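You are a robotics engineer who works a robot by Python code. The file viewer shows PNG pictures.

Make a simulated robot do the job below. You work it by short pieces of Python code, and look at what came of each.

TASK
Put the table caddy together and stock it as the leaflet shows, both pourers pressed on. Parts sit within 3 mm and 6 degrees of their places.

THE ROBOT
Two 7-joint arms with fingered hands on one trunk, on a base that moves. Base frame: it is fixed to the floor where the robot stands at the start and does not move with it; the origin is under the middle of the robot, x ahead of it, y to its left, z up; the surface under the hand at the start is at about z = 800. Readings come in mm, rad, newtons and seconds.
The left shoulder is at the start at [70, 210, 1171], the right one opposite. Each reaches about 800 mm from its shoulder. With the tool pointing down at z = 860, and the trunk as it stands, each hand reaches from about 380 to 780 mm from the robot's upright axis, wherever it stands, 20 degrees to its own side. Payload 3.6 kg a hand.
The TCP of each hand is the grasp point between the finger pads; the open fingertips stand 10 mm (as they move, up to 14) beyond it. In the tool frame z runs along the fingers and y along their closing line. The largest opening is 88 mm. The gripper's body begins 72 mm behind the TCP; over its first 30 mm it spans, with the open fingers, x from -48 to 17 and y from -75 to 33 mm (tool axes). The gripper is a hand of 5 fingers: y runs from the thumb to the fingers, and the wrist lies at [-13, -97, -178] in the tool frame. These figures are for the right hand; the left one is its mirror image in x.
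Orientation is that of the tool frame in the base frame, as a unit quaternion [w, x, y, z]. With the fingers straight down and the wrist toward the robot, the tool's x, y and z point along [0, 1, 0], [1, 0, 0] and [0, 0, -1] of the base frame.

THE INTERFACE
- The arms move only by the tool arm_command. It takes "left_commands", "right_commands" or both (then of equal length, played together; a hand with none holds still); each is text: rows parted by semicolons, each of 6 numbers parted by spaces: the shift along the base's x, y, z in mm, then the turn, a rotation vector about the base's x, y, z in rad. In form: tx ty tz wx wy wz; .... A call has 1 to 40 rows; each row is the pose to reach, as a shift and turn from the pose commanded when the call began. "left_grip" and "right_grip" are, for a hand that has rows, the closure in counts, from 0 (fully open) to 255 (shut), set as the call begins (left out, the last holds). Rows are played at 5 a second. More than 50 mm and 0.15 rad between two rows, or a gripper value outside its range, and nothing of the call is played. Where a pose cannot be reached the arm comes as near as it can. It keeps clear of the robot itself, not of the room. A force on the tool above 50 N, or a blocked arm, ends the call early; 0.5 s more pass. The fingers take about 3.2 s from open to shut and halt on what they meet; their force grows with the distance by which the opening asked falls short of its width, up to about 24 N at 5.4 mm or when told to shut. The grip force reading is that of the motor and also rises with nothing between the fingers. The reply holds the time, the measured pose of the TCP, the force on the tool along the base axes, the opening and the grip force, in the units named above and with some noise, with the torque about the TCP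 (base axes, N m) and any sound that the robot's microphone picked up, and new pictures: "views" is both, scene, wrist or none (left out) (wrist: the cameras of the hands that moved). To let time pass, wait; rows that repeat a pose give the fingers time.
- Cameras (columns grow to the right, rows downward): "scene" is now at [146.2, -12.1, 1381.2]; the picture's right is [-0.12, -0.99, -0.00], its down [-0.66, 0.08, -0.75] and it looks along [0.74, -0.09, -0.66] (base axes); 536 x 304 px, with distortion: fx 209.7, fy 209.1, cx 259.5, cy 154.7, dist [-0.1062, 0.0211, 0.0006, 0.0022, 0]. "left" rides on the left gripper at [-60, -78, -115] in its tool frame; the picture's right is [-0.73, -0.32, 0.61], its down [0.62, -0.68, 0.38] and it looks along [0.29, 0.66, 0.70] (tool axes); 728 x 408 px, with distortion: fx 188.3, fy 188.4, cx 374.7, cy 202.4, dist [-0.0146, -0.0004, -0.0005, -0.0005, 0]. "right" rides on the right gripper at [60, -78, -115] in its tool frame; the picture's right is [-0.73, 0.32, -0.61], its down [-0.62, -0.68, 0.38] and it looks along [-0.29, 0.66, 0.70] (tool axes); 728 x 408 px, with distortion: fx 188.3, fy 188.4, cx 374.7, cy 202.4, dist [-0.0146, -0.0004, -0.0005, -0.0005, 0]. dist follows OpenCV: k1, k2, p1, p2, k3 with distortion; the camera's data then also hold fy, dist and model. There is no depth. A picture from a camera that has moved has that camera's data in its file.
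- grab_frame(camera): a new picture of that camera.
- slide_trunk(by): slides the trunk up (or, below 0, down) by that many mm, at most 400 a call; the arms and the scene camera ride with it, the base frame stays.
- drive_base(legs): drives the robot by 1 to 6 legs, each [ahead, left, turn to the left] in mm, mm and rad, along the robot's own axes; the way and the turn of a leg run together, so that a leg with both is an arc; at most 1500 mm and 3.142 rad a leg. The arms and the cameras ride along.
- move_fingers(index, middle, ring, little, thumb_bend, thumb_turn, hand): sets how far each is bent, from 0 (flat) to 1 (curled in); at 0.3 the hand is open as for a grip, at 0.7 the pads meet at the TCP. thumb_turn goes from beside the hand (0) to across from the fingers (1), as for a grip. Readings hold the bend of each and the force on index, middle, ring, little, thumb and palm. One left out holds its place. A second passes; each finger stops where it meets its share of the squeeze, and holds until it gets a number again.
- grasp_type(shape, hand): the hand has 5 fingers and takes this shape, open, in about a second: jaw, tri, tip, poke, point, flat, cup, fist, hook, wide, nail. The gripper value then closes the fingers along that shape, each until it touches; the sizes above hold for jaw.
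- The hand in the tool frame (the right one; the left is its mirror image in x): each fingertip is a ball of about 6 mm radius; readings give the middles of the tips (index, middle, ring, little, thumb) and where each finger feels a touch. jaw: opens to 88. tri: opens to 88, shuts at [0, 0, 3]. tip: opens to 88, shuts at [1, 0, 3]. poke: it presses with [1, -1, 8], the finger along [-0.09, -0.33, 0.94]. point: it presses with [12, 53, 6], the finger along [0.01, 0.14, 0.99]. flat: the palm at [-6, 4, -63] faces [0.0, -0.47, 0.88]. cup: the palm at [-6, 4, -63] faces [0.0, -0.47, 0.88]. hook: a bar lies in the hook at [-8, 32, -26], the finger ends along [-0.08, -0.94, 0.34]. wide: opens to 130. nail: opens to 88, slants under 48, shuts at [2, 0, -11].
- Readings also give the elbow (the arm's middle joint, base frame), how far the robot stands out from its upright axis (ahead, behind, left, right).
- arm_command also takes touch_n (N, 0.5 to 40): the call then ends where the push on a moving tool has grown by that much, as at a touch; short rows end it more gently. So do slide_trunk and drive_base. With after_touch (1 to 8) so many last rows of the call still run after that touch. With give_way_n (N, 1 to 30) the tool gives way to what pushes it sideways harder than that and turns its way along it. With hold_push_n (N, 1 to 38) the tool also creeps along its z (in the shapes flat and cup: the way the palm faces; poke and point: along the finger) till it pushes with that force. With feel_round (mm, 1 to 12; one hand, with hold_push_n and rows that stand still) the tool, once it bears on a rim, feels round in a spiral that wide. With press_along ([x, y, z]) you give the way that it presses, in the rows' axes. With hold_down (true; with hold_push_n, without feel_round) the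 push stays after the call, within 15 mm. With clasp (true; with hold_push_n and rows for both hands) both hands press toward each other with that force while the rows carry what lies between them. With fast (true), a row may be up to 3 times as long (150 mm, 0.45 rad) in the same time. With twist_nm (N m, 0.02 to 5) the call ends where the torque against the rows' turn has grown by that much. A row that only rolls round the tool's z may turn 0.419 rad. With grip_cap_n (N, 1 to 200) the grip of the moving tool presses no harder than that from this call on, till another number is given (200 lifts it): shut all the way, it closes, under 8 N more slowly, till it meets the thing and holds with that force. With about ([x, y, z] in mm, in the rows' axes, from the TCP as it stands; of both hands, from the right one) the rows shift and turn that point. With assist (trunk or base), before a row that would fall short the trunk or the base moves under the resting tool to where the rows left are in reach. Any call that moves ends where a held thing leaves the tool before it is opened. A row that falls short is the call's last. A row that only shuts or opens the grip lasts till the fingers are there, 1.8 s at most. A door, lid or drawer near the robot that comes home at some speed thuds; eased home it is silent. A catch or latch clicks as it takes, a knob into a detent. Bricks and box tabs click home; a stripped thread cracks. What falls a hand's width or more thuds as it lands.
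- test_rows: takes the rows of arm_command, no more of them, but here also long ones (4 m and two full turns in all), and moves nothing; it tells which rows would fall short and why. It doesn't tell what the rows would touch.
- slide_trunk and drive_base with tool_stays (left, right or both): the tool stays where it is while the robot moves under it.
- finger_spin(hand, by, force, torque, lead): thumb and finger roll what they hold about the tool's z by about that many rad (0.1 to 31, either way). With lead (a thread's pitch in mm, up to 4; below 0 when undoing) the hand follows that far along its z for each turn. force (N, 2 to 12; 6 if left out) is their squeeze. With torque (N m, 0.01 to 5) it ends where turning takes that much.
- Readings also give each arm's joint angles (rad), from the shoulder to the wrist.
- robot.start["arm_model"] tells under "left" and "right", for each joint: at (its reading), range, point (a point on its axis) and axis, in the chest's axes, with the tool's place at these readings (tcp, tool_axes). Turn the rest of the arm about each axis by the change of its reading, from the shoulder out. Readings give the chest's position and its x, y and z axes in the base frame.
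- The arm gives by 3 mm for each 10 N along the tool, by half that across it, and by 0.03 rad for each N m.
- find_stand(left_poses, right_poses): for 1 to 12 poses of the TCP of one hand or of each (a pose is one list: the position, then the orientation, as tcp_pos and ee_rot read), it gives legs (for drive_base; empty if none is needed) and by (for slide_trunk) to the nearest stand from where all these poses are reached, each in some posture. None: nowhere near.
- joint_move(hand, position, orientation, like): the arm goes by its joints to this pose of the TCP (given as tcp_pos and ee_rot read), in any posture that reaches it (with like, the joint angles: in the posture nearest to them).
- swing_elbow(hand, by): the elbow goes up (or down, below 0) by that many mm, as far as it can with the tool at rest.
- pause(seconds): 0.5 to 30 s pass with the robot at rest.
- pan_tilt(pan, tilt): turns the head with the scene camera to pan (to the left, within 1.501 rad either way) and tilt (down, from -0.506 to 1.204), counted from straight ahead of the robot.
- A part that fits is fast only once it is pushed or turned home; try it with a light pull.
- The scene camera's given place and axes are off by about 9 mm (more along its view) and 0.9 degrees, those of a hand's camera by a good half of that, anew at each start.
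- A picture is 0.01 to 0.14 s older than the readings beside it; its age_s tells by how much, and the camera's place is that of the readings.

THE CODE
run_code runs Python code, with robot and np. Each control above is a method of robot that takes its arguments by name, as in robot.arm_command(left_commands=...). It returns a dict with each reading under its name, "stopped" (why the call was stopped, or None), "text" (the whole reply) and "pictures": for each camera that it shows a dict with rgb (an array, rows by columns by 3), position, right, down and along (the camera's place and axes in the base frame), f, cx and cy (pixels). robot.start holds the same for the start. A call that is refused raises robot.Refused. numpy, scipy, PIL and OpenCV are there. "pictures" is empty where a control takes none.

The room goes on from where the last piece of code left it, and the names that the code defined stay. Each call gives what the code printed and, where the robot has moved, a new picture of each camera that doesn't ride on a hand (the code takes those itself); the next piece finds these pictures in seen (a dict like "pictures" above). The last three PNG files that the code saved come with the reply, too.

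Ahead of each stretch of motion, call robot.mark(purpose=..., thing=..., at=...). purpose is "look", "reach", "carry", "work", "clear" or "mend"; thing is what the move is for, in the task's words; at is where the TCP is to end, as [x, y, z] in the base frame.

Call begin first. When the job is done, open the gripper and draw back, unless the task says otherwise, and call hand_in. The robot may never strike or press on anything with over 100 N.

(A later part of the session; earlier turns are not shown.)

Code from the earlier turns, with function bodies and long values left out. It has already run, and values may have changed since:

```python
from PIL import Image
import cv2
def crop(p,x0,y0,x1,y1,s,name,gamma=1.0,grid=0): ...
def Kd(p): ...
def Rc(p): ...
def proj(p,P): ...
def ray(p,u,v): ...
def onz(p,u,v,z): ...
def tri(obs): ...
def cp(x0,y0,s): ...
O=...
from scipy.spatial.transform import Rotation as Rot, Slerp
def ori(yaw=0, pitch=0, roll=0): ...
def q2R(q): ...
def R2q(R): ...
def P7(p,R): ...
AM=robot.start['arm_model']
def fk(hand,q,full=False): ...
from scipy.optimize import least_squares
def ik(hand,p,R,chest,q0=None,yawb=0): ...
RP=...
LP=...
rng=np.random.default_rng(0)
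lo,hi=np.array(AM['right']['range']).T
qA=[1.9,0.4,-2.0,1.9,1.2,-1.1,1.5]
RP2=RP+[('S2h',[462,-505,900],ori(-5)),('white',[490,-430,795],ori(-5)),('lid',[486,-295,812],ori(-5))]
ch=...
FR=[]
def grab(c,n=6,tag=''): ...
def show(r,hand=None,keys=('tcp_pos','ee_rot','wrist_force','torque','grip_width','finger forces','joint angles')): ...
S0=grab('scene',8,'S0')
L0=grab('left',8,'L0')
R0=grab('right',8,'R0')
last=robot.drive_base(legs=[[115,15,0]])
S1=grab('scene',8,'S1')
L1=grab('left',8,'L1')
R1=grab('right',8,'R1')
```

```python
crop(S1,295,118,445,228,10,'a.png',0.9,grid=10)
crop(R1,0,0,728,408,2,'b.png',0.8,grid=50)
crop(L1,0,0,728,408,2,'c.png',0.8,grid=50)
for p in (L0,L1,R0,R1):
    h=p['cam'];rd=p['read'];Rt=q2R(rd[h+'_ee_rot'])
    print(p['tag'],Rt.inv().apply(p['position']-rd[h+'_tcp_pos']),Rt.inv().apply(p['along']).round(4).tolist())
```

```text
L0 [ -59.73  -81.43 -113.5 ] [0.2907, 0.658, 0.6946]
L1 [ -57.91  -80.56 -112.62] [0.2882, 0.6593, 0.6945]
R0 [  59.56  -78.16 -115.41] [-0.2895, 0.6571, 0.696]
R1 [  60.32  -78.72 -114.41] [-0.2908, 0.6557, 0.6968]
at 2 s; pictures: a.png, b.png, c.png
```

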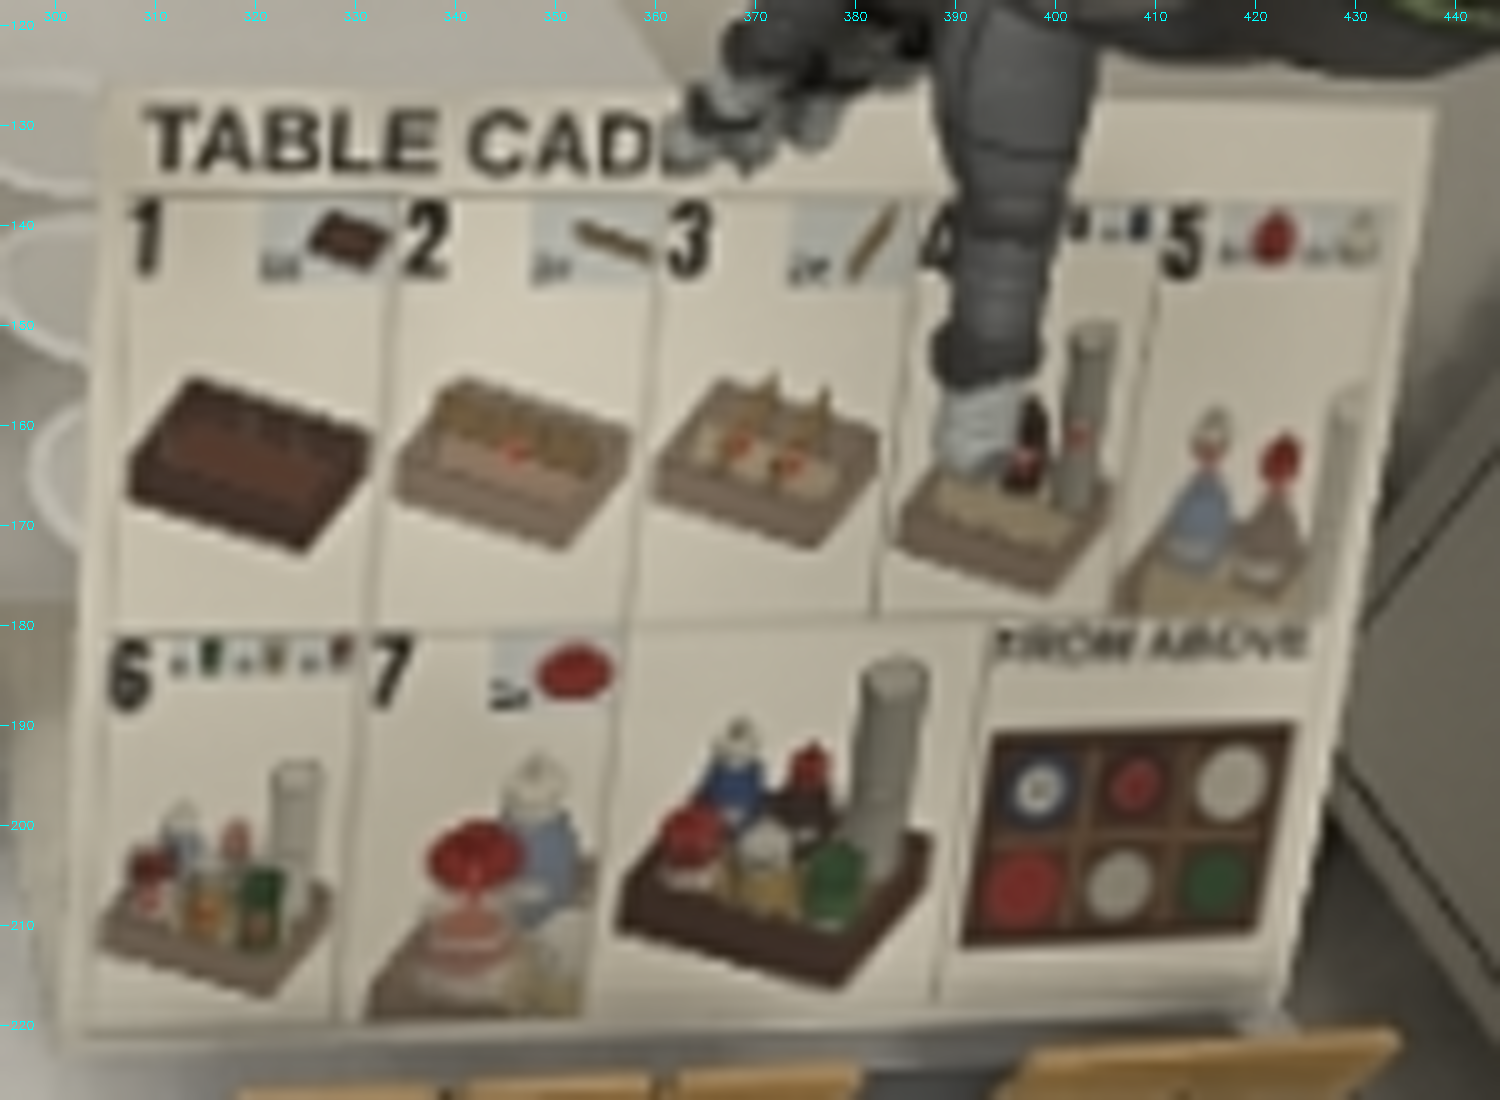

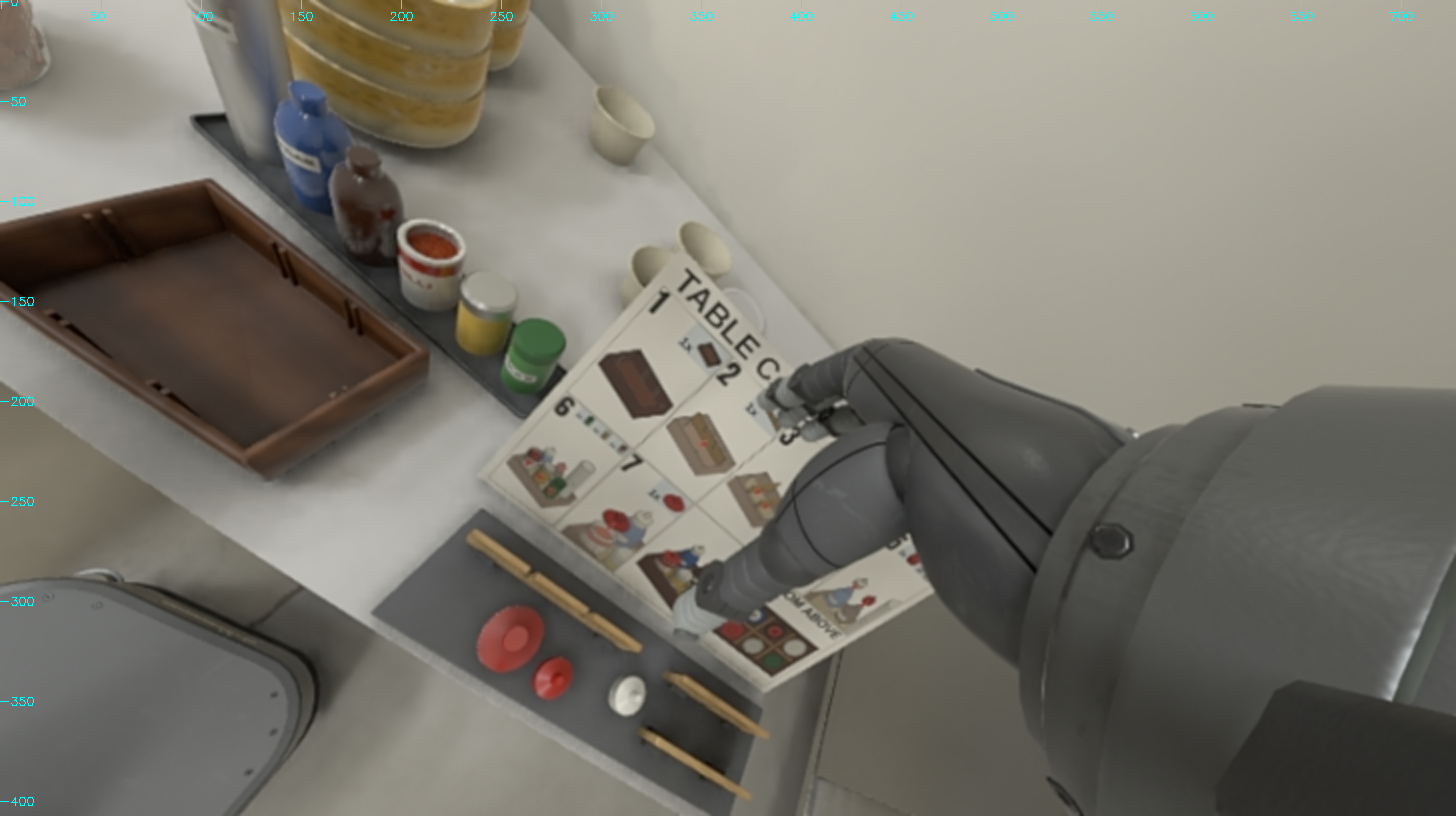

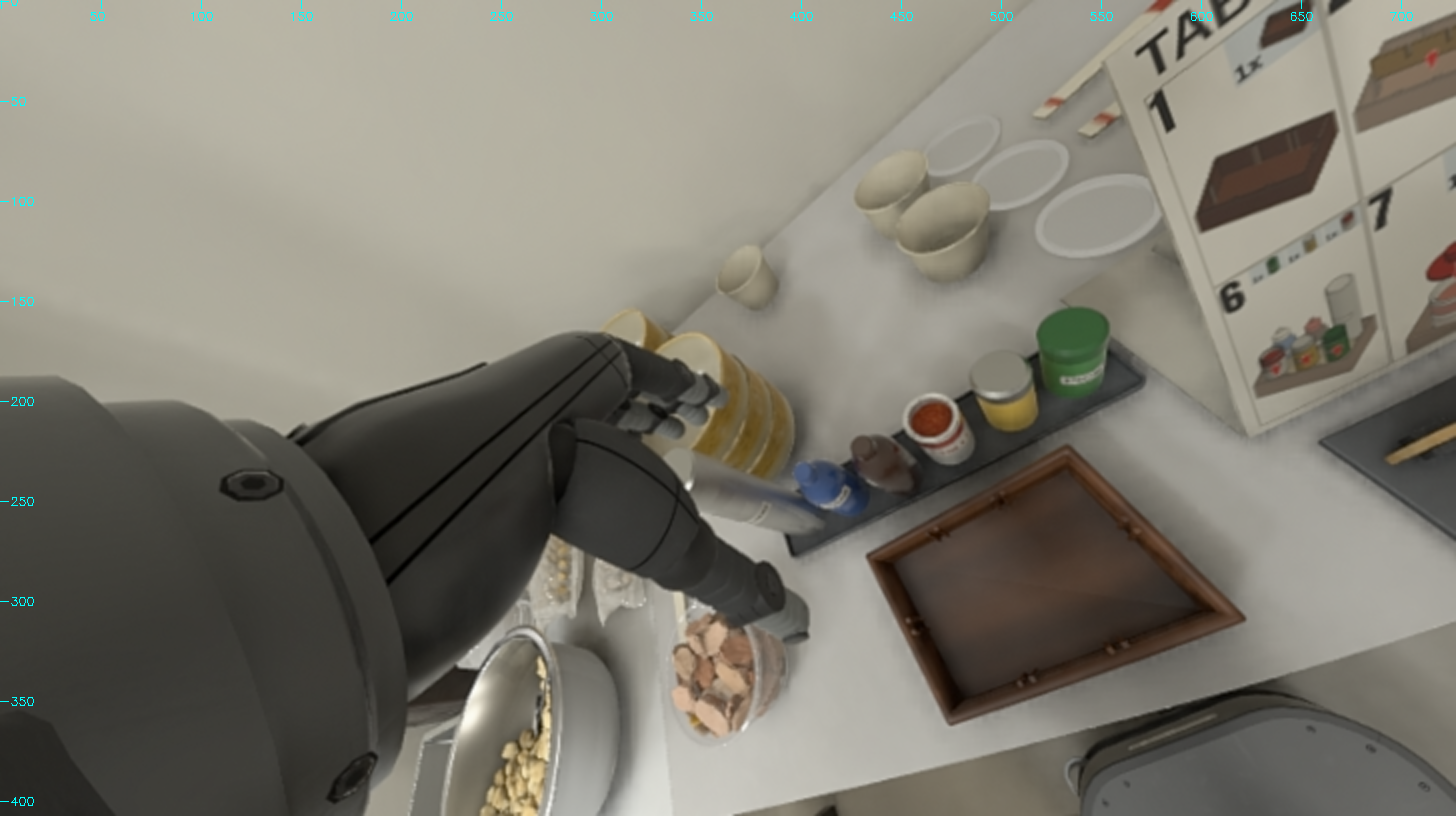

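```python
ch=np.array([120,15,1171.])
q0=np.array(last['right_joint angles'])
q1,e,mg=ik('right',[520,-306,950],ori(-5),ch,qA);print(q1,e,mg)
for s in np.linspace(0,1,11):
    P,Rm,pts=fk('right',q0+(q1-q0)*s,True)
    line=np.array([552.8,-284.3,1135.5])*(1-s)+s*np.array([520,-306,950])
    print(round(s,1),(P+ch).round(),Rm[:,2],(pts[3]+ch).round(),(pts[5]+ch).round(),round(np.linalg.norm(P+ch-line)))
```

```text
[ 0.06  1.7  -0.31  2.42  0.86 -0.98  1.19] 0.062468379542246974 0.09213617390625428
0.0 [ 551. -283. 1138.] [ 0. -0. -1.] [ 215. -465. 1317.] [ 454. -295. 1316.] 4
0.1 [ 543. -220. 1134.] [-0.04  0.51 -0.86] [ 215. -470. 1306.] [ 454. -302. 1296.] 69
0.2 [ 546. -176. 1154.] [ 0.02  0.88 -0.48] [ 214. -475. 1296.] [ 454. -308. 1277.] 126
0.3 [ 561. -158. 1182.] [ 0.24  0.97 -0.03] [ 214. -480. 1285.] [ 453. -313. 1257.] 168
0.4 [ 586. -169. 1202.] [0.54 0.78 0.31] [ 214. -484. 1274.] [ 451. -317. 1237.] 193
0.5 [ 612. -200. 1200.] [0.83 0.41 0.38] [ 213. -488. 1262.] [ 448. -319. 1218.] 199
0.6 [ 629. -240. 1172.] [0.99 0.   0.16] [ 213. -491. 1251.] [ 445. -319. 1199.] 185
0.7 [ 630. -275. 1122.] [ 0.93 -0.28 -0.23] [ 213. -494. 1240.] [ 440. -319. 1180.] 155
0.8 [ 610. -299. 1061.] [ 0.68 -0.35 -0.64] [ 213. -496. 1228.] [ 435. -317. 1162.] 112
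0.9 [ 572. -309. 1001.] [ 0.34 -0.23 -0.91] [ 213. -498. 1216.] [ 429. -314. 1145.] 59
1.0 [ 520. -306.  950.] [-0.  0. -1.] [ 213. -500. 1205.] [ 422. -310. 1128.] 0
at 2 s; pictures: none, as the robot has not moved
```

```python
def ik2(hand,p,R,chest,q0,w=0.3):
    m=AM[hand]; lo,hi=np.array(m['range']).T
    p=np.array(p,float)-chest; Rt=R.as_matrix(); q0=np.clip(np.array(q0,float),lo+1e-3,hi-1e-3)
    def f(q):
        P,Rm=fk(hand,q); mar=np.minimum(q-lo,hi-q)
        return np.r_[P-p,300*Rot.from_matrix(Rm@Rt.T).as_rotvec(),3*np.maximum(0,0.3-mar),w*(q-q0)]
    s=least_squares(f,q0,bounds=(lo,hi),max_nfev=80)
    return s.x,np.linalg.norm(s.fun[:6]),np.min(np.minimum(s.x-lo,hi-s.x))
for tp in ([530,-306,930],[530,-306,830]):
  for seed in ([1.7,0.9,-1.9,2.3,1.0,-1.1,1.5],[1.3,1.3,-1.6,2.3,1.0,-1.1,1.5]):
    q1,e,mg=ik2('right',tp,ori(-5),ch,seed);print(q1,e,mg)
q1,e,mg=ik2('right',[530,-306,930],ori(-5),ch,[1.7,0.9,-1.9,2.3,1.0,-1.1,1.5])
for s in np.linspace(0,1,11):
    P,Rm,pts=fk('right',q0+(q1-q0)*s,True)
    line=np.array([552.8,-284.3,1135.5])*(1-s)+s*np.array([530,-306,930])
    print(round(s,1),(P+ch).round(),Rm[:,2],(pts[3]+ch).round(),(pts[5]+ch).round(),round(np.linalg.norm(P+ch-line)))
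```

```text
[ 1.67  1.56 -1.93  2.37  0.8  -1.04  1.12] 0.006239319678738482 0.14001084768619654
[ 1.32  1.56 -1.58  2.37  0.8  -1.05  1.12] 0.006149804677626793 0.13996692226490293
[ 1.48  1.42 -2.11  2.23  0.42 -0.86  1.42] 0.0008226236069127874 0.28652468292716504
[ 1.14  1.44 -1.74  2.23  0.43 -0.88  1.36] 0.0007131280385607642 0.28648094133986124
0.0 [ 551. -283. 1138.] [ 0. -0. -1.] [ 215. -465. 1317.] [ 454. -295. 1316.] 4
0.1 [ 544. -244. 1139.] [ 0.01  0.53 -0.85] [ 195. -474. 1301.] [ 446. -323. 1298.] 49
0.2 [ 550. -220. 1164.] [ 0.15  0.89 -0.44] [ 179. -482. 1282.] [ 438. -345. 1277.] 98
0.3 [ 568. -221. 1196.] [0.38 0.92 0.05] [ 169. -488. 1261.] [ 432. -361. 1253.] 142
0.4 [ 590. -247. 1215.] [0.65 0.64 0.41] [ 164. -494. 1240.] [ 429. -369. 1227.] 175
0.5 [ 612. -286. 1207.] [0.86 0.19 0.47] [ 164. -498. 1219.] [ 427. -370. 1202.] 189
0.6 [ 626. -321. 1170.] [ 0.95 -0.21  0.21] [ 169. -501. 1201.] [ 428. -365. 1178.] 181
0.7 [ 627. -340. 1110.] [ 0.88 -0.42 -0.22] [ 178. -502. 1185.] [ 430. -355. 1156.] 154
0.8 [ 611. -339. 1043.] [ 0.66 -0.39 -0.64] [ 190. -502. 1174.] [ 431. -341. 1137.] 111
0.9 [ 578. -324.  980.] [ 0.33 -0.22 -0.92] [ 204. -502. 1167.] [ 433. -325. 1121.] 58
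1.0 [ 530. -306.  930.] [-0.  0. -1.] [ 218. -501. 1165.] [ 432. -310. 1108.] 0
at 2 s; pictures: none, as the robot has not moved
```

```python
robot.mark(purpose='reach',thing='long divider',at=[530,-306,930])
try:
    last=robot.joint_move(hand='right',position=[530,-306,930],orientation=R2q(ori(-5)),like=[1.5,1.5,-1.8,2.37,0.8,-1.04,1.12])
    show(last,'right')
    S2=grab('scene',8,'S2');R2=grab('right',8,'R2');L2=grab('left',8,'L2')
    crop(R2,0,0,728,408,2,'b.png',0.8,grid=50)
    crop(S2,160,100,480,280,5,'a.png',0.9,grid=20)
    for p in (L2,R2):
        h=p['cam'];rd=p['read'];Rt=q2R(rd[h+'_ee_rot'])
        print(p['tag'],p['position'],Rt.inv().apply(p['position']-rd[h+'_tcp_pos']),Rt.inv().apply(p['along']).round(4).tolist())
    print(last['left_tcp_pos'],S2['position'])
except robot.Refused as e: print('refused',e)
```

```text
stopped: None  t 5.8
  right tcp_pos [530.0, -306.4, 929.4]
  right ee_rot [-0.002, 0.738, 0.675, 0.001]
  right wrist_force [-0.6, 0.2, -0.8]
  right torque [-0.01, 0.03, -0.02]
  right grip_width 87.8
  right finger forces [0.0, 0.0, 0.0, 0.0, 0.1, 0.0]
  right joint angles [0.684, 1.557, -0.932, 2.374, 0.803, -1.056, 1.121]
  chest position [117.5, 14.0, 1171.9]
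L2 [ 541.5   11.5 1248.5] [ -59.46  -78.81 -114.85] [0.2887, 0.657, 0.6965]
R2 [ 458.1 -240.2 1046.2] [  60.03  -77.69 -116.43] [-0.2918, 0.6558, 0.6963]
[619.9, 71.4, 1133.6] [ 261.3    2.6 1382.9]
at 6 s; pictures: scene, b.png, a.png
```

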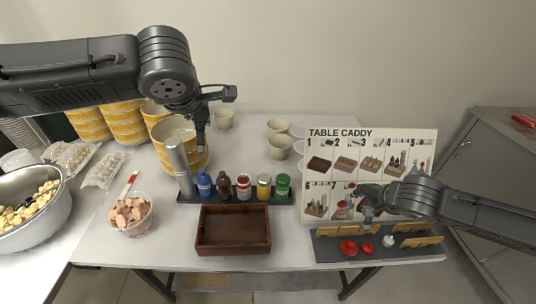

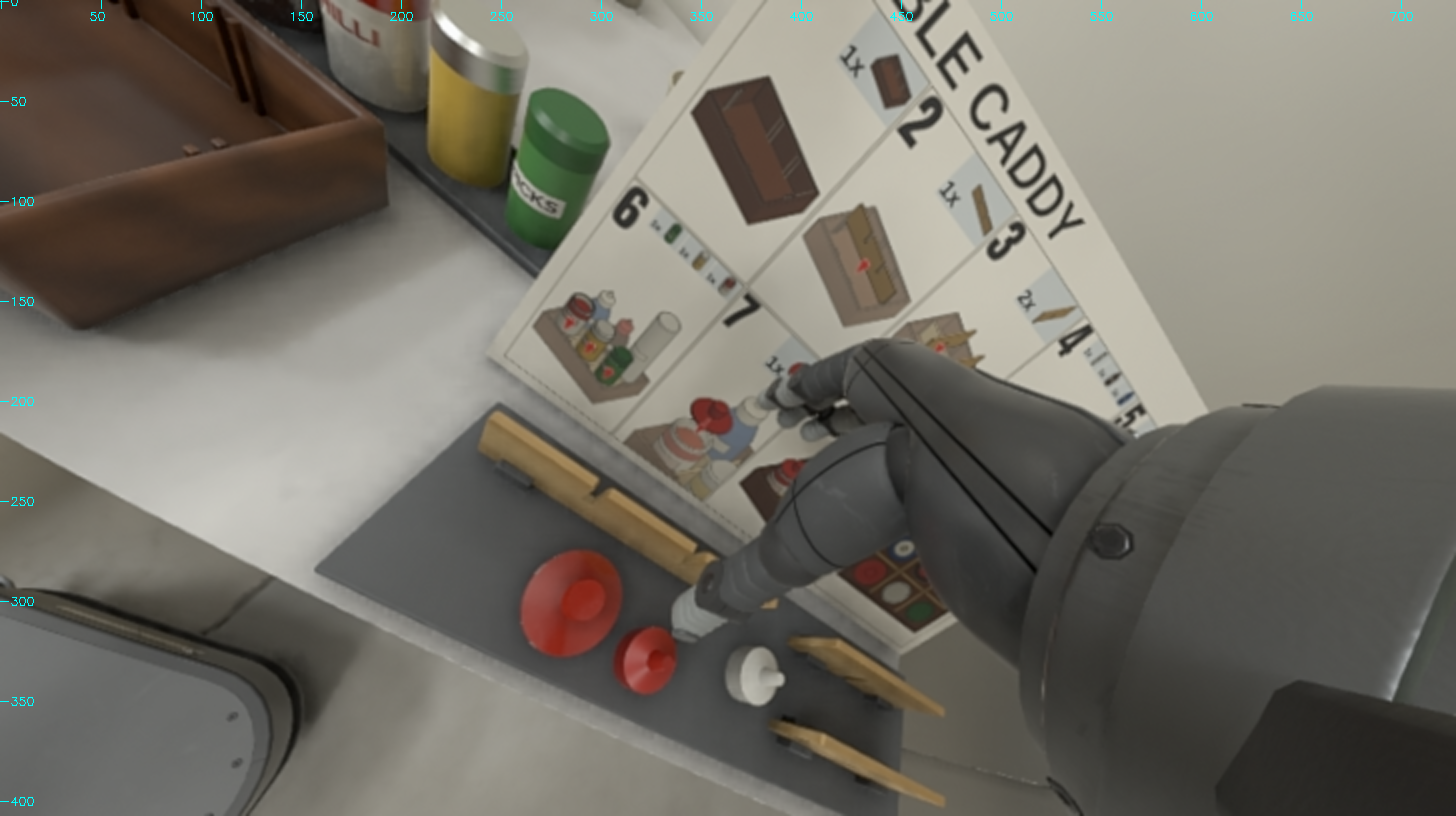

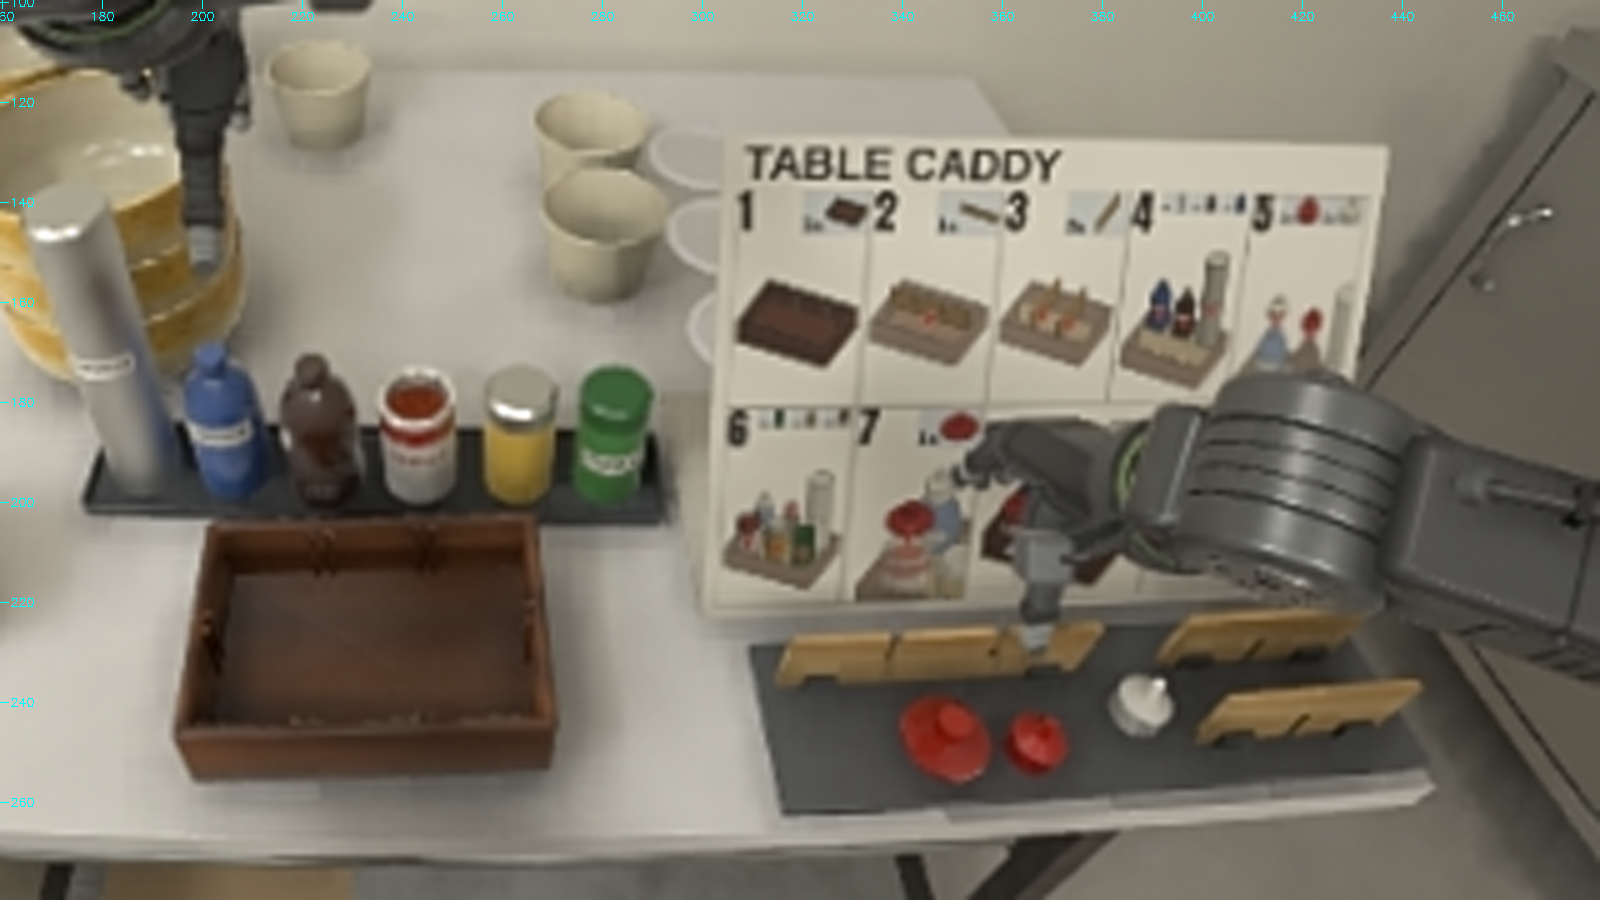

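```python
f2=cp(0,0,2); s5=cp(160,100,5)
PT={}
def add(tag,conv,**kw):
    for k,v in kw.items(): PT.setdefault(k,{})[tag]=np.array(conv(*v))
for k,o in O.items():
    for p,u,v in o:
        tag={209.7:'S0'}.get(p['f']) or ('L0' if p['position'][1]>-100 else 'R0')
        PT.setdefault(k,{})[tag]=np.array([u,v])
add('R1',f2,tBL=(209,179),tBR=(429,352),tFR=(245,461),green=(536,339),yellow=(489,290),chilli=(431,240),brown=(363,153),blue=(307,90),lidknob=(516,638),LdivL=(469,539),LdivR=(641,649),matBL=(482,509),matFL=(372,612),redtip=(555,679),whitetip=(633,696),S1R=(768,735),S2R=(750,796),leafTL=(680,252),leafBL=(477,476))
add('L1',f2,tBL=(866,555),tBR=(1068,446),tFR=(1246,618),tFL=(949,724),green=(1074,333),yellow=(1001,373),chilli=(931,416),brown=(862,446),blue=(804,470),matBL=(1319,441),leafTL=(1103,60),leafBL=(1250,437))
add('R2',f2,tBR=(384,122),bFR=(80,330),green=(568,120),lidknob=(584,598),LdivL=(496,413),Ls1=(601,485),Ls2=(701,548),matBL=(499,402),matFL=(314,569),redtip=(664,660),whitetip=(778,679),S1R=(943,713),S2R=(944,803),leafBL=(486,353))
add('S2',s5,tBL=(208,522),tBR=(538,516),tFL=(174,738),tFR=(559,729),bFR=(551,768),green=(617,390),yellow=(522,389),chilli=(418,394),brown=(311,365),blue=(211,354),lidknob=(955,717),LdivL=(793,638),LdivR=(1104,626),Ls1=(897,634),Ls2=(1001,630),matBL=(749,647),matFL=(782,814),matFR=(1430,768),S2R=(1423,682),leafTL=(725,137),leafBL=(704,617))
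def F(tag): return [p for p in FR if p['tag']==tag][-1]
MOUNT={c:np.zeros(6) for c in('scene','left','right')}; FN={}
def adj(p,m,n=None):
    q=dict(p); M=Rc(p); d=m if n is None else m+n
    q['position']=p['position']+M.T@d[:3]
    M2=Rot.from_rotvec(d[3:]/1000).as_matrix().T@M
    q['right'],q['down'],q['along']=M2; return q
def C(p):
    if isinstance(p,str): p=F(p)
    return adj(p,MOUNT[p['cam']],FN.get(p['tag']))
def bundle(PT,sig=0.5):
    tags=sorted({t for o in PT.values() for t in o}); ks=list(PT); cams=list(MOUNT)
    X0=np.array([tri([(C(t),*uv) for t,uv in PT[k].items()])[0] for k in ks])
    idx={t:[i for i,k in enumerate(ks) if t in PT[k]] for t in tags}; uv={t:np.array([PT[ks[i]][t] for i in idx[t]]) for t in tags}; fr={t:F(t) for t in tags}
    def un(x): return x[:18].reshape(3,6),x[18:18+6*len(tags)].reshape(-1,6),x[18+6*len(tags):].reshape(-1,3)
    sm=np.array([[5,5,7,9,9,9],[3,3,4,5,5,5],[3,3,4,5,5,5.]])
    def f(x):
        m,n,X=un(x); r=[]
        for j,t in enumerate(tags): r.append(((proj(adj(fr[t],m[cams.index(fr[t]['cam'])],n[j]),X[idx[t]])-uv[t])/sig).ravel())
        return np.r_[np.concatenate(r),(m/sm).ravel(),(n/np.array([.6,.6,.6,1.5,1.5,1.5])).ravel()]
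    s=least_squares(f,np.r_[np.concatenate([MOUNT[c] for c in cams]),np.zeros(6*len(tags)),X0.ravel()],loss='soft_l1',f_scale=2)
    m,n,X=un(s.x)
    for i,c in enumerate(cams): MOUNT[c]=m[i]; print(c,m[i])
    for j,t in enumerate(tags): FN[t]=n[j]; print(t,n[j])
    for k,x in zip(ks,X): print(k,x,{t:float(np.linalg.norm(proj(C(t),x)[0]-u).round(1)) for t,u in PT[k].items()})
    return dict(zip(ks,X))
XP=bundle(PT)
```

```text
scene [  5.38  -3.01  -7.18  -0.36   4.95 -12.17]
left [ 6.05 -1.43  0.99  0.95 -1.08  3.67]
right [-3.31 -3.99 -3.86  5.16  2.94 -3.86]
L0 [-0.21 -0.05  0.04  0.09 -0.6   0.52]
L1 [ 0.4  -0.01 -0.02 -0.01  0.5  -0.2 ]
R0 [-0.39 -0.09  0.18 -0.03 -0.68  1.92]
R1 [ 0.83 -0.3  -0.24 -0.3   1.68 -0.75]
R2 [-0.46  0.26 -0.02  0.77 -0.55 -1.33]
S0 [ 0.03 -0.05  0.05  0.21  0.22  0.17]
S2 [ 0.04  0.01 -0.1  -0.22 -0.09 -0.46]
tBL [647.92 127.24 853.76] {'S0': 0.3, 'R0': 0.5, 'L0': 0.7, 'R1': 0.2, 'L1': 0.1, 'S2': 0.4}
tBR [636.03 -73.42 854.91] {'S0': 0.8, 'R0': 0.5, 'L0': 0.3, 'R1': 0.3, 'L1': 1.0, 'R2': 0.9, 'S2': 0.8}
tFL [510.99 134.25 855.28] {'S0': 0.3, 'R0': 0.3, 'L0': 0.1, 'L1': 0.2, 'S2': 0.0}
tFR [499.45 -66.   855.18] {'S0': 0.2, 'R0': 0.6, 'L0': 0.4, 'R1': 0.6, 'L1': 0.3, 'S2': 0.9}
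bFR [499.64 -65.57 798.91] {'S0': 0.0, 'R0': 0.4, 'L0': 1.5, 'R2': 0.5, 'S2': 0.2}
green [ 694.56 -132.39  892.98] {'S0': 0.3, 'R0': 0.3, 'L0': 1.0, 'R1': 1.0, 'L1': 0.0, 'R2': 0.4, 'S2': 0.8}
yellow [701.84 -72.71 895.76] {'S0': 0.2, 'R0': 0.5, 'L0': 0.2, 'R1': 0.2, 'L1': 0.2, 'S2': 0.2}
chilli [711.    -5.93 886.78] {'S0': 0.4, 'R0': 0.7, 'L0': 0.3, 'R1': 0.4, 'L1': 0.6, 'S2': 0.5}
brown [712.39  57.89 921.46] {'S0': 0.1, 'R0': 0.2, 'L0': 0.4, 'R1': 1.2, 'L1': 0.5, 'S2': 0.1}
blue [727.88 120.63 921.45] {'R0': 0.0, 'L0': 0.6, 'R1': 0.3, 'L1': 0.6, 'S2': 0.1}
lidknob [ 483.22 -289.67  834.94] {'S0': 0.1, 'R0': 0.5, 'L0': 0.1, 'R1': 0.6, 'R2': 0.5, 'S2': 0.8}
LdivL [ 533.56 -206.75  854.26] {'S0': 0.4, 'R0': 0.3, 'L0': 0.6, 'R1': 5.1, 'R2': 0.7, 'S2': 0.5}
LdivR [ 516.8  -389.98  857.39] {'S0': 0.2, 'R0': 0.3, 'R1': 0.3, 'S2': 0.3}
Ls1 [ 527.97 -265.32  856.69] {'S0': 0.1, 'R0': 0.6, 'L0': 0.2, 'R2': 0.4, 'S2': 0.1}
Ls2 [ 524.04 -330.08  854.93] {'S0': 0.3, 'R0': 0.1, 'L0': 0.8, 'R2': 0.7, 'S2': 0.6}
matBL [ 560.55 -197.36  802.24] {'S0': 0.3, 'R0': 0.1, 'L0': 0.4, 'R1': 0.5, 'L1': 0.1, 'R2': 0.5, 'S2': 0.4}
matFL [ 457.22 -188.28  800.74] {'S0': 0.4, 'R0': 0.0, 'R1': 0.8, 'R2': 0.3, 'S2': 0.5}
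matFR [ 424.57 -587.1   798.04] {'S0': 0.5, 'R0': 0.2, 'S2': 0.4}
redtip [ 471.1  -338.31  841.35] {'S0': 0.6, 'R0': 0.3, 'R1': 1.0, 'R2': 0.5}
whitetip [ 482.85 -411.67  844.51] {'S0': 0.6, 'R0': 0.6, 'R1': 1.4, 'R2': 0.2}
S1R [ 502.63 -567.57  855.07] {'S0': 0.1, 'R0': 0.2, 'R1': 0.3, 'R2': 0.4}
S2R [ 452.81 -562.73  856.32] {'S0': 0.2, 'R0': 0.2, 'R1': 0.3, 'R2': 0.4, 'S2': 0.3}
leafTL [ 733.86 -187.66 1061.28] {'S0': 0.2, 'R0': 0.5, 'L0': 0.0, 'R1': 1.1, 'L1': 0.5, 'S2': 0.5}
leafBL [ 583.07 -173.77  803.65] {'S0': 0.8, 'R0': 1.4, 'L0': 0.2, 'R1': 0.5, 'L1': 0.2, 'R2': 0.3, 'S2': 0.3}
at 6 s; pictures: none, as the robot has not moved
```

```python
del PT['LdivL']['R1']
add('R1',f2,leafBR=(764,691));add('R2',f2,leafBR=(901,651))
BR=tri([(C(t),*uv) for t,uv in PT['leafBR'].items()])[0];print(BR)
LO=XP['leafBL'];LU=(BR-LO)/np.linalg.norm(BR-LO);LV=XP['leafTL']-LO;LV-=LU*(LV@LU);print(np.linalg.norm(LV),np.linalg.norm(BR-LO));LV/=np.linalg.norm(LV)
def rect(p,O_,U,V,u0,u1,v0,v1,res):
    us=np.arange(u0,u1,res);vs=np.arange(v1,v0,-res)
    G=np.array(O_,float)+us[None,:,None]*np.array(U)+vs[:,None,None]*np.array(V)
    uv=proj(p,G.reshape(-1,3)).reshape(len(vs),len(us),2).astype(np.float32)
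    c=(G-p['position'])@Rc(p).T
    uv[(c[...,2]<=0)|(np.hypot(c[...,0],c[...,1])>3*c[...,2])]=-100
    return cv2.remap(p['rgb'].astype(np.float32),uv[...,0],uv[...,1],cv2.INTER_CUBIC),G
def leafmatch(tags,ref='R2'):
    A,G=rect(C(ref),LO,LU,LV,-10,430,-10,310,1.0)
    B2,_=rect(C('S1'),LO,LU,LV,-10,430,-10,310,1.0)
    hp=lambda a:cv2.GaussianBlur(a,(0,0),2.0)-cv2.GaussianBlur(a,(0,0),9)
    A=hp(A);h=18;s=6;n={}
    for t in tags:
        B=hp(rect(C(t),LO,LU,LV,-10,430,-10,310,1.0)[0])
        for i in range(34,296,32):
            for j in range(36,410,32):
                T=A[i-h:i+h+1,j-h:j+h+1]
                g=T.mean(2);gx=cv2.Sobel(g,-1,1,0)/8;gy=cv2.Sobel(g,-1,0,1)/8
                ev=np.linalg.eigvalsh([[np.mean(gx*gx),np.mean(gx*gy)],[np.mean(gx*gy),np.mean(gy*gy)]])
                if ev[0]<1.5: continue
                m=cv2.matchTemplate(B[i-h-s:i+h+s+1,j-h-s:j+h+s+1],T,cv2.TM_CCOEFF_NORMED)
                a,b=np.unravel_index(m.argmax(),m.shape)
                if m.max()<0.93 or a in(0,2*s) or b in (0,2*s): continue
                da=(m[a-1,b]-m[a+1,b])/(2*(m[a-1,b]-2*m[a,b]+m[a+1,b]));db=(m[a,b-1]-m[a,b+1])/(2*(m[a,b-1]-2*m[a,b]+m[a,b+1]))
                X=G[i,j]+LU*(b-s+db)-LV*(a-s+da)
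                k=f'lf{i}_{j}'
                PT.setdefault(k,{})[ref]=proj(C(ref),G[i,j])[0]; PT[k][t]=proj(C(t),X)[0]; n[t]=n.get(t,0)+1
    print(n)
leafmatch(['S0','S1','S2','L0','L1','L2','R0','R1'])
ims=[rect(C(t),LO,LU,LV,-10,430,-10,310,0.6)[0] for t in ('R2','S2','R1','L0')]
Image.fromarray(np.clip(np.vstack([np.hstack(ims[:2]),np.hstack(ims[2:])]),0,255).astype(np.uint8)).save('a.png')
XP=bundle(PT,0.3)
```

```text
[ 545.77 -589.5   803.7 ]
298.83811172488595 417.39957747624277
{'S0': 40, 'S1': 37, 'S2': 44, 'L0': 26, 'L1': 18, 'L2': 18, 'R0': 34, 'R1': 32}
scene [  4.44  -0.97  -8.45   3.94   5.81 -12.46]
left [ 5.59 -2.21  1.04 -0.83 -1.33  5.84]
right [-3.45 -4.73 -3.81  5.34  2.67 -3.9 ]
L0 [-0.46 -0.34  0.15  0.42 -0.5   0.18]
L1 [ 0.42 -0.35 -0.07 -0.09  0.06 -1.37]
L2 [ 0.2   0.67 -0.05 -0.41  0.32  1.76]
R0 [-0.22 -0.01 -0.13  0.02 -0.12  1.91]
R1 [ 0.5  -0.41 -0.11 -0.31  1.64 -1.02]
R2 [-0.39  0.25  0.16  0.73 -1.16 -1.03]
S0 [-0.07  0.    0.16  0.21  0.17  0.39]
S1 [ 0.01 -0.03 -0.07 -0.18  0.27 -0.18]
S2 [ 0.12  0.01 -0.14  0.08 -0.29 -0.5 ]
tBL [648.18 127.6  854.49] {'S0': 0.3, 'R0': 0.5, 'L0': 0.6, 'R1': 0.4, 'L1': 0.1, 'S2': 0.4}
tBR [636.39 -72.93 855.36] {'S0': 0.7, 'R0': 0.5, 'L0': 0.3, 'R1': 0.1, 'L1': 0.9, 'R2': 0.9, 'S2': 0.8}
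tFL [511.39 134.75 855.66] {'S0': 0.3, 'R0': 0.3, 'L0': 0.3, 'L1': 0.2, 'S2': 0.1}
tFR [499.85 -65.57 855.85] {'S0': 0.3, 'R0': 0.5, 'L0': 0.3, 'R1': 0.6, 'L1': 0.2, 'S2': 1.0}
bFR [500.16 -65.   799.13] {'S0': 0.0, 'R0': 0.3, 'L0': 1.4, 'R2': 0.5, 'S2': 0.2}
green [ 695.04 -131.94  893.29] {'S0': 0.5, 'R0': 0.3, 'L0': 0.9, 'R1': 1.3, 'L1': 0.0, 'R2': 0.5, 'S2': 0.9}
yellow [701.93 -72.22 896.74] {'S0': 0.2, 'R0': 0.6, 'L0': 0.2, 'R1': 0.2, 'L1': 0.3, 'S2': 0.2}
chilli [711.03  -5.48 887.69] {'S0': 0.2, 'R0': 0.7, 'L0': 0.3, 'R1': 0.4, 'L1': 0.8, 'S2': 0.6}
brown [712.58  58.22 922.11] {'S0': 0.1, 'R0': 0.2, 'L0': 0.4, 'R1': 1.1, 'L1': 0.3, 'S2': 0.1}
blue [728.03 120.97 922.12] {'R0': 0.1, 'L0': 0.5, 'R1': 0.1, 'L1': 0.6, 'S2': 0.1}
lidknob [ 483.71 -289.08  835.25] {'S0': 0.2, 'R0': 0.5, 'L0': 0.1, 'R1': 0.4, 'R2': 0.6, 'S2': 0.7}
LdivL [ 534.79 -206.44  853.75] {'S0': 0.4, 'R0': 0.5, 'L0': 0.0, 'R2': 0.1, 'S2': 0.3}
LdivR [ 517.19 -389.34  858.  ] {'S0': 0.3, 'R0': 0.3, 'R1': 0.1, 'S2': 0.3}
Ls1 [ 528.42 -264.75  857.04] {'S0': 0.0, 'R0': 0.7, 'L0': 0.1, 'R2': 0.4, 'S2': 0.2}
Ls2 [ 524.56 -329.63  855.13] {'S0': 0.5, 'R0': 0.1, 'L0': 1.0, 'R2': 0.7, 'S2': 0.5}
matBL [ 560.98 -196.8   802.78] {'S0': 0.3, 'R0': 0.1, 'L0': 0.5, 'R1': 0.4, 'L1': 0.1, 'R2': 0.5, 'S2': 0.3}
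matFL [ 457.76 -187.72  801.09] {'S0': 0.4, 'R0': 0.1, 'R1': 0.6, 'R2': 0.3, 'S2': 0.4}
matFR [ 425.08 -587.31  798.1 ] {'S0': 0.5, 'R0': 0.2, 'S2': 0.4}
redtip [ 471.88 -338.36  840.39] {'S0': 0.4, 'R0': 0.3, 'R1': 1.5, 'R2': 0.4}
whitetip [ 483.66 -411.99  843.59] {'S0': 0.7, 'R0': 0.5, 'R1': 1.7, 'R2': 0.1}
S1R [ 503.44 -567.9   854.35] {'S0': 0.4, 'R0': 0.2, 'R1': 0.3, 'R2': 0.3}
S2R [ 453.48 -563.24  855.5 ] {'S0': 0.3, 'R0': 0.2, 'R1': 0.4, 'R2': 0.4, 'S2': 0.5}
leafTL [ 734.09 -187.07 1061.89] {'S0': 0.2, 'R0': 0.5, 'L0': 0.2, 'R1': 1.4, 'L1': 0.6, 'S2': 0.5}
leafBL [ 583.46 -173.16  804.21] {'S0': 0.9, 'R0': 1.5, 'L0': 0.2, 'R1': 0.6, 'L1': 0.3, 'R2': 0.2, 'S2': 0.3}
leafBR [ 546.84 -588.88  803.17] {'R1': 0.7, 'R2': 0.4}
lf34_100 [ 712.5  -275.07 1041.64] {'R2': 0.1, 'S0': 0.2, 'S1': 0.0, 'S2': 0.1, 'R0': 0.2, 'R1': 0.2}
lf34_132 [ 708.8  -306.36 1041.63] {'R2': 0.0, 'S0': 0.1, 'S1': 0.0, 'S2': 0.1, 'R0': 0.1}
lf34_164 [ 705.8  -337.74 1041.61] {'R2': 0.0, 'S0': 0.1, 'S2': 0.1, 'R0': 0.2}
lf34_196 [ 702.51 -368.87 1041.61] {'R2': 0.0, 'S0': 0.1, 'S2': 0.0}
lf66_68 [ 699.5  -242.04 1014.3 ] {'R2': 0.1, 'S0': 0.1, 'S1': 0.1, 'S2': 0.1, 'L0': 0.1, 'R0': 0.1, 'R1': 0.1}
lf66_100 [ 696.69 -273.59 1014.26] {'R2': 0.0, 'S0': 0.1, 'S1': 0.1, 'S2': 0.1, 'R0': 0.1, 'R1': 0.2}
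lf66_132 [ 692.91 -304.96 1014.4 ] {'R2': 0.1, 'S0': 0.2, 'S1': 0.1, 'S2': 0.1, 'R0': 0.2}
lf66_164 [ 690.11 -336.33 1014.34] {'R2': 0.1, 'S0': 0.1, 'S1': 0.1, 'S2': 0.2, 'R0': 0.2}
lf66_196 [ 687.25 -367.82 1014.38] {'R2': 0.0, 'S0': 0.0, 'S1': 0.1, 'S2': 0.0}
lf66_228 [ 684.4  -399.24 1014.36] {'R2': 0.0, 'S0': 0.0, 'S1': 0.1, 'S2': 0.0}
lf98_36 [ 686.71 -208.86  986.81] {'R2': 0.1, 'S0': 0.0, 'S1': 0.0, 'S2': 0.0, 'L0': 0.1, 'L1': 0.2, 'L2': 0.1, 'R0': 0.1, 'R1': 0.1}
lf98_100 [ 680.93 -272.17  986.83] {'R2': 0.1, 'S0': 0.1, 'S1': 0.1, 'S2': 0.1, 'L0': 0.1, 'L1': 0.2, 'L2': 0.2, 'R0': 0.1, 'R1': 0.1}
lf98_132 [ 677.71 -303.8   986.98] {'R2': 0.1, 'S0': 0.1, 'S1': 0.0, 'S2': 0.1, 'R0': 0.1, 'R1': 0.1}
lf98_164 [ 675.21 -335.27  986.87] {'R2': 0.1, 'S0': 0.1, 'S1': 0.1, 'S2': 0.1, 'R0': 0.3, 'R1': 0.2}
lf98_196 [ 672.3  -367.05  986.84] {'R2': 0.1, 'S0': 0.1, 'S1': 0.1, 'S2': 0.1, 'R1': 0.2}
lf98_228 [ 668.02 -397.5   987.25] {'R2': 0.0, 'S0': 0.1, 'S1': 0.1, 'S2': 0.0}
lf130_36 [ 670.85 -207.52  959.46] {'R2': 0.1, 'S0': 0.1, 'S1': 0.1, 'S2': 0.1, 'L0': 0.1, 'L1': 0.2, 'L2': 0.1, 'R0': 0.2, 'R1': 0.1}
lf130_68 [ 668.06 -239.09  959.51] {'R2': 0.1, 'S0': 0.1, 'S1': 0.0, 'S2': 0.1, 'L0': 0.0, 'L1': 0.1, 'L2': 0.1, 'R0': 0.2, 'R1': 0.2}
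lf130_100 [ 664.97 -270.69  959.54] {'R2': 0.1, 'S0': 0.0, 'S1': 0.1, 'S2': 0.0, 'L0': 0.0, 'L1': 0.2, 'L2': 0.1, 'R0': 0.1, 'R1': 0.1}
lf162_36 [ 655.13 -205.99  931.9 ] {'R2': 0.1, 'S0': 0.1, 'S1': 0.0, 'S2': 0.1, 'L0': 0.1, 'L1': 0.1, 'L2': 0.0, 'R0': 0.1, 'R1': 0.1}
lf162_68 [ 652.05 -237.58  931.96] {'R2': 0.1, 'S0': 0.1, 'S1': 0.1, 'S2': 0.0, 'L0': 0.0, 'L1': 0.0, 'L2': 0.1, 'R0': 0.1, 'R1': 0.1}
lf162_100 [ 649.23 -269.33  931.98] {'R2': 0.0, 'S0': 0.1, 'S1': 0.1, 'S2': 0.0, 'L0': 0.0, 'L1': 0.0, 'L2': 0.0, 'R0': 0.1, 'R1': 0.1}
lf194_36 [ 639.1  -204.49  904.36] {'R2': 0.0, 'S0': 0.1, 'S1': 0.1, 'S2': 0.0, 'L0': 0.0, 'L1': 0.1, 'L2': 0.0, 'R0': 0.1, 'R1': 0.1}
lf194_68 [ 636.1  -236.17  904.46] {'R2': 0.0, 'S0': 0.1, 'S1': 0.1, 'S2': 0.0, 'L0': 0.0, 'L1': 0.0, 'L2': 0.0, 'R0': 0.0, 'R1': 0.0}
lf194_100 [ 633.11 -267.83  904.55] {'R2': 0.0, 'S0': 0.0, 'S1': 0.1, 'S2': 0.2, 'L0': 0.2, 'L1': 0.1, 'L2': 0.1, 'R0': 0.0, 'R1': 0.1}
lf226_36 [ 623.12 -202.89  876.73] {'R2': 0.1, 'S0': 0.1, 'S2': 0.1, 'L0': 0.1, 'L1': 0.2, 'L2': 0.0, 'R0': 0.2, 'R1': 0.0}
lf226_68 [ 620.26 -234.72  876.89] {'R2': 0.1, 'S0': 0.1, 'S1': 0.1, 'S2': 0.1, 'L0': 0.1, 'L1': 0.0, 'L2': 0.1, 'R0': 0.1, 'R1': 0.0}
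lf226_132 [ 614.44 -297.94  876.89] {'R2': 0.2, 'S0': 0.2, 'S1': 0.1, 'S2': 0.2, 'L0': 0.1, 'R0': 0.2, 'R1': 0.2}
lf258_36 [ 607.13 -201.46  849.14] {'R2': 0.1, 'S0': 0.1, 'S1': 0.1, 'S2': 0.1, 'L0': 0.0, 'L1': 0.1, 'L2': 0.1, 'R0': 0.1, 'R1': 0.1}
lf258_68 [ 604.31 -233.22  849.33] {'R2': 0.1, 'S0': 0.1, 'S1': 0.1, 'S2': 0.1, 'L0': 0.1, 'L1': 0.1, 'L2': 0.0, 'R0': 0.1, 'R1': 0.0}
lf258_100 [ 601.4  -265.01  849.39] {'R2': 0.1, 'S0': 0.1, 'S1': 0.1, 'S2': 0.1, 'L0': 0.1, 'L1': 0.3, 'L2': 0.0, 'R0': 0.2, 'R1': 0.1}
lf258_132 [ 598.61 -296.93  849.  ] {'R2': 0.1, 'S0': 0.1, 'S1': 0.0, 'S2': 0.0, 'L0': 0.0, 'R0': 0.0, 'R1': 0.2}
lf258_164 [ 595.64 -328.36  849.23] {'R2': 0.1, 'S0': 0.2, 'S1': 0.0, 'S2': 0.1, 'L0': 0.1, 'R0': 0.2, 'R1': 0.1}
lf258_196 [ 593.01 -360.43  848.87] {'R2': 0.1, 'S0': 0.1, 'S1': 0.0, 'S2': 0.1, 'L0': 0.1, 'R0': 0.2, 'R1': 0.2}
lf258_356 [ 578.12 -518.34  849.58] {'R2': 0.1, 'S0': 0.2, 'S1': 0.1, 'R1': 0.3}
lf290_68 [ 588.39 -231.74  821.76] {'R2': 0.2, 'S0': 0.2, 'S1': 0.1, 'S2': 0.1, 'L0': 0.0, 'L1': 0.1, 'L2': 0.0, 'R0': 0.1, 'R1': 0.0}
lf290_100 [ 585.42 -263.52  821.48] {'R2': 0.1, 'S0': 0.0, 'S1': 0.0, 'S2': 0.2, 'L0': 0.2, 'L1': 0.2, 'L2': 0.1, 'R0': 0.2, 'R1': 0.1}
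lf290_132 [ 582.36 -295.29  822.11] {'R2': 0.1, 'S0': 0.1, 'S1': 0.1, 'S2': 0.0, 'L0': 0.2, 'R0': 0.1, 'R1': 0.1}
lf290_164 [ 579.66 -326.88  821.72] {'R2': 0.2, 'S0': 0.1, 'S1': 0.1, 'S2': 0.1, 'L0': 0.1, 'R0': 0.2, 'R1': 0.2}
lf290_196 [ 576.52 -358.42  822.31] {'R2': 0.1, 'S0': 0.2, 'S1': 0.1, 'L0': 0.0, 'R0': 0.2, 'R1': 0.2}
lf34_228 [ 698.26 -399.18 1041.63] {'R2': 0.0, 'S2': 0.1}
lf34_260 [ 697.49 -432.07 1041.55] {'R2': 0.0, 'S2': 0.0}
lf34_292 [ 694.65 -463.57 1041.53] {'R2': 0.0, 'S2': 0.1}
lf34_324 [ 691.48 -494.55 1041.52] {'R2': 0.0, 'S2': 0.0}
lf66_260 [ 680.83 -430.01 1014.45] {'R2': 0.0, 'S2': 0.0}
lf130_164 [ 658.94 -333.82  959.62] {'R2': 0.0, 'S2': 0.0}
at 6 s; pictures: a.png
```

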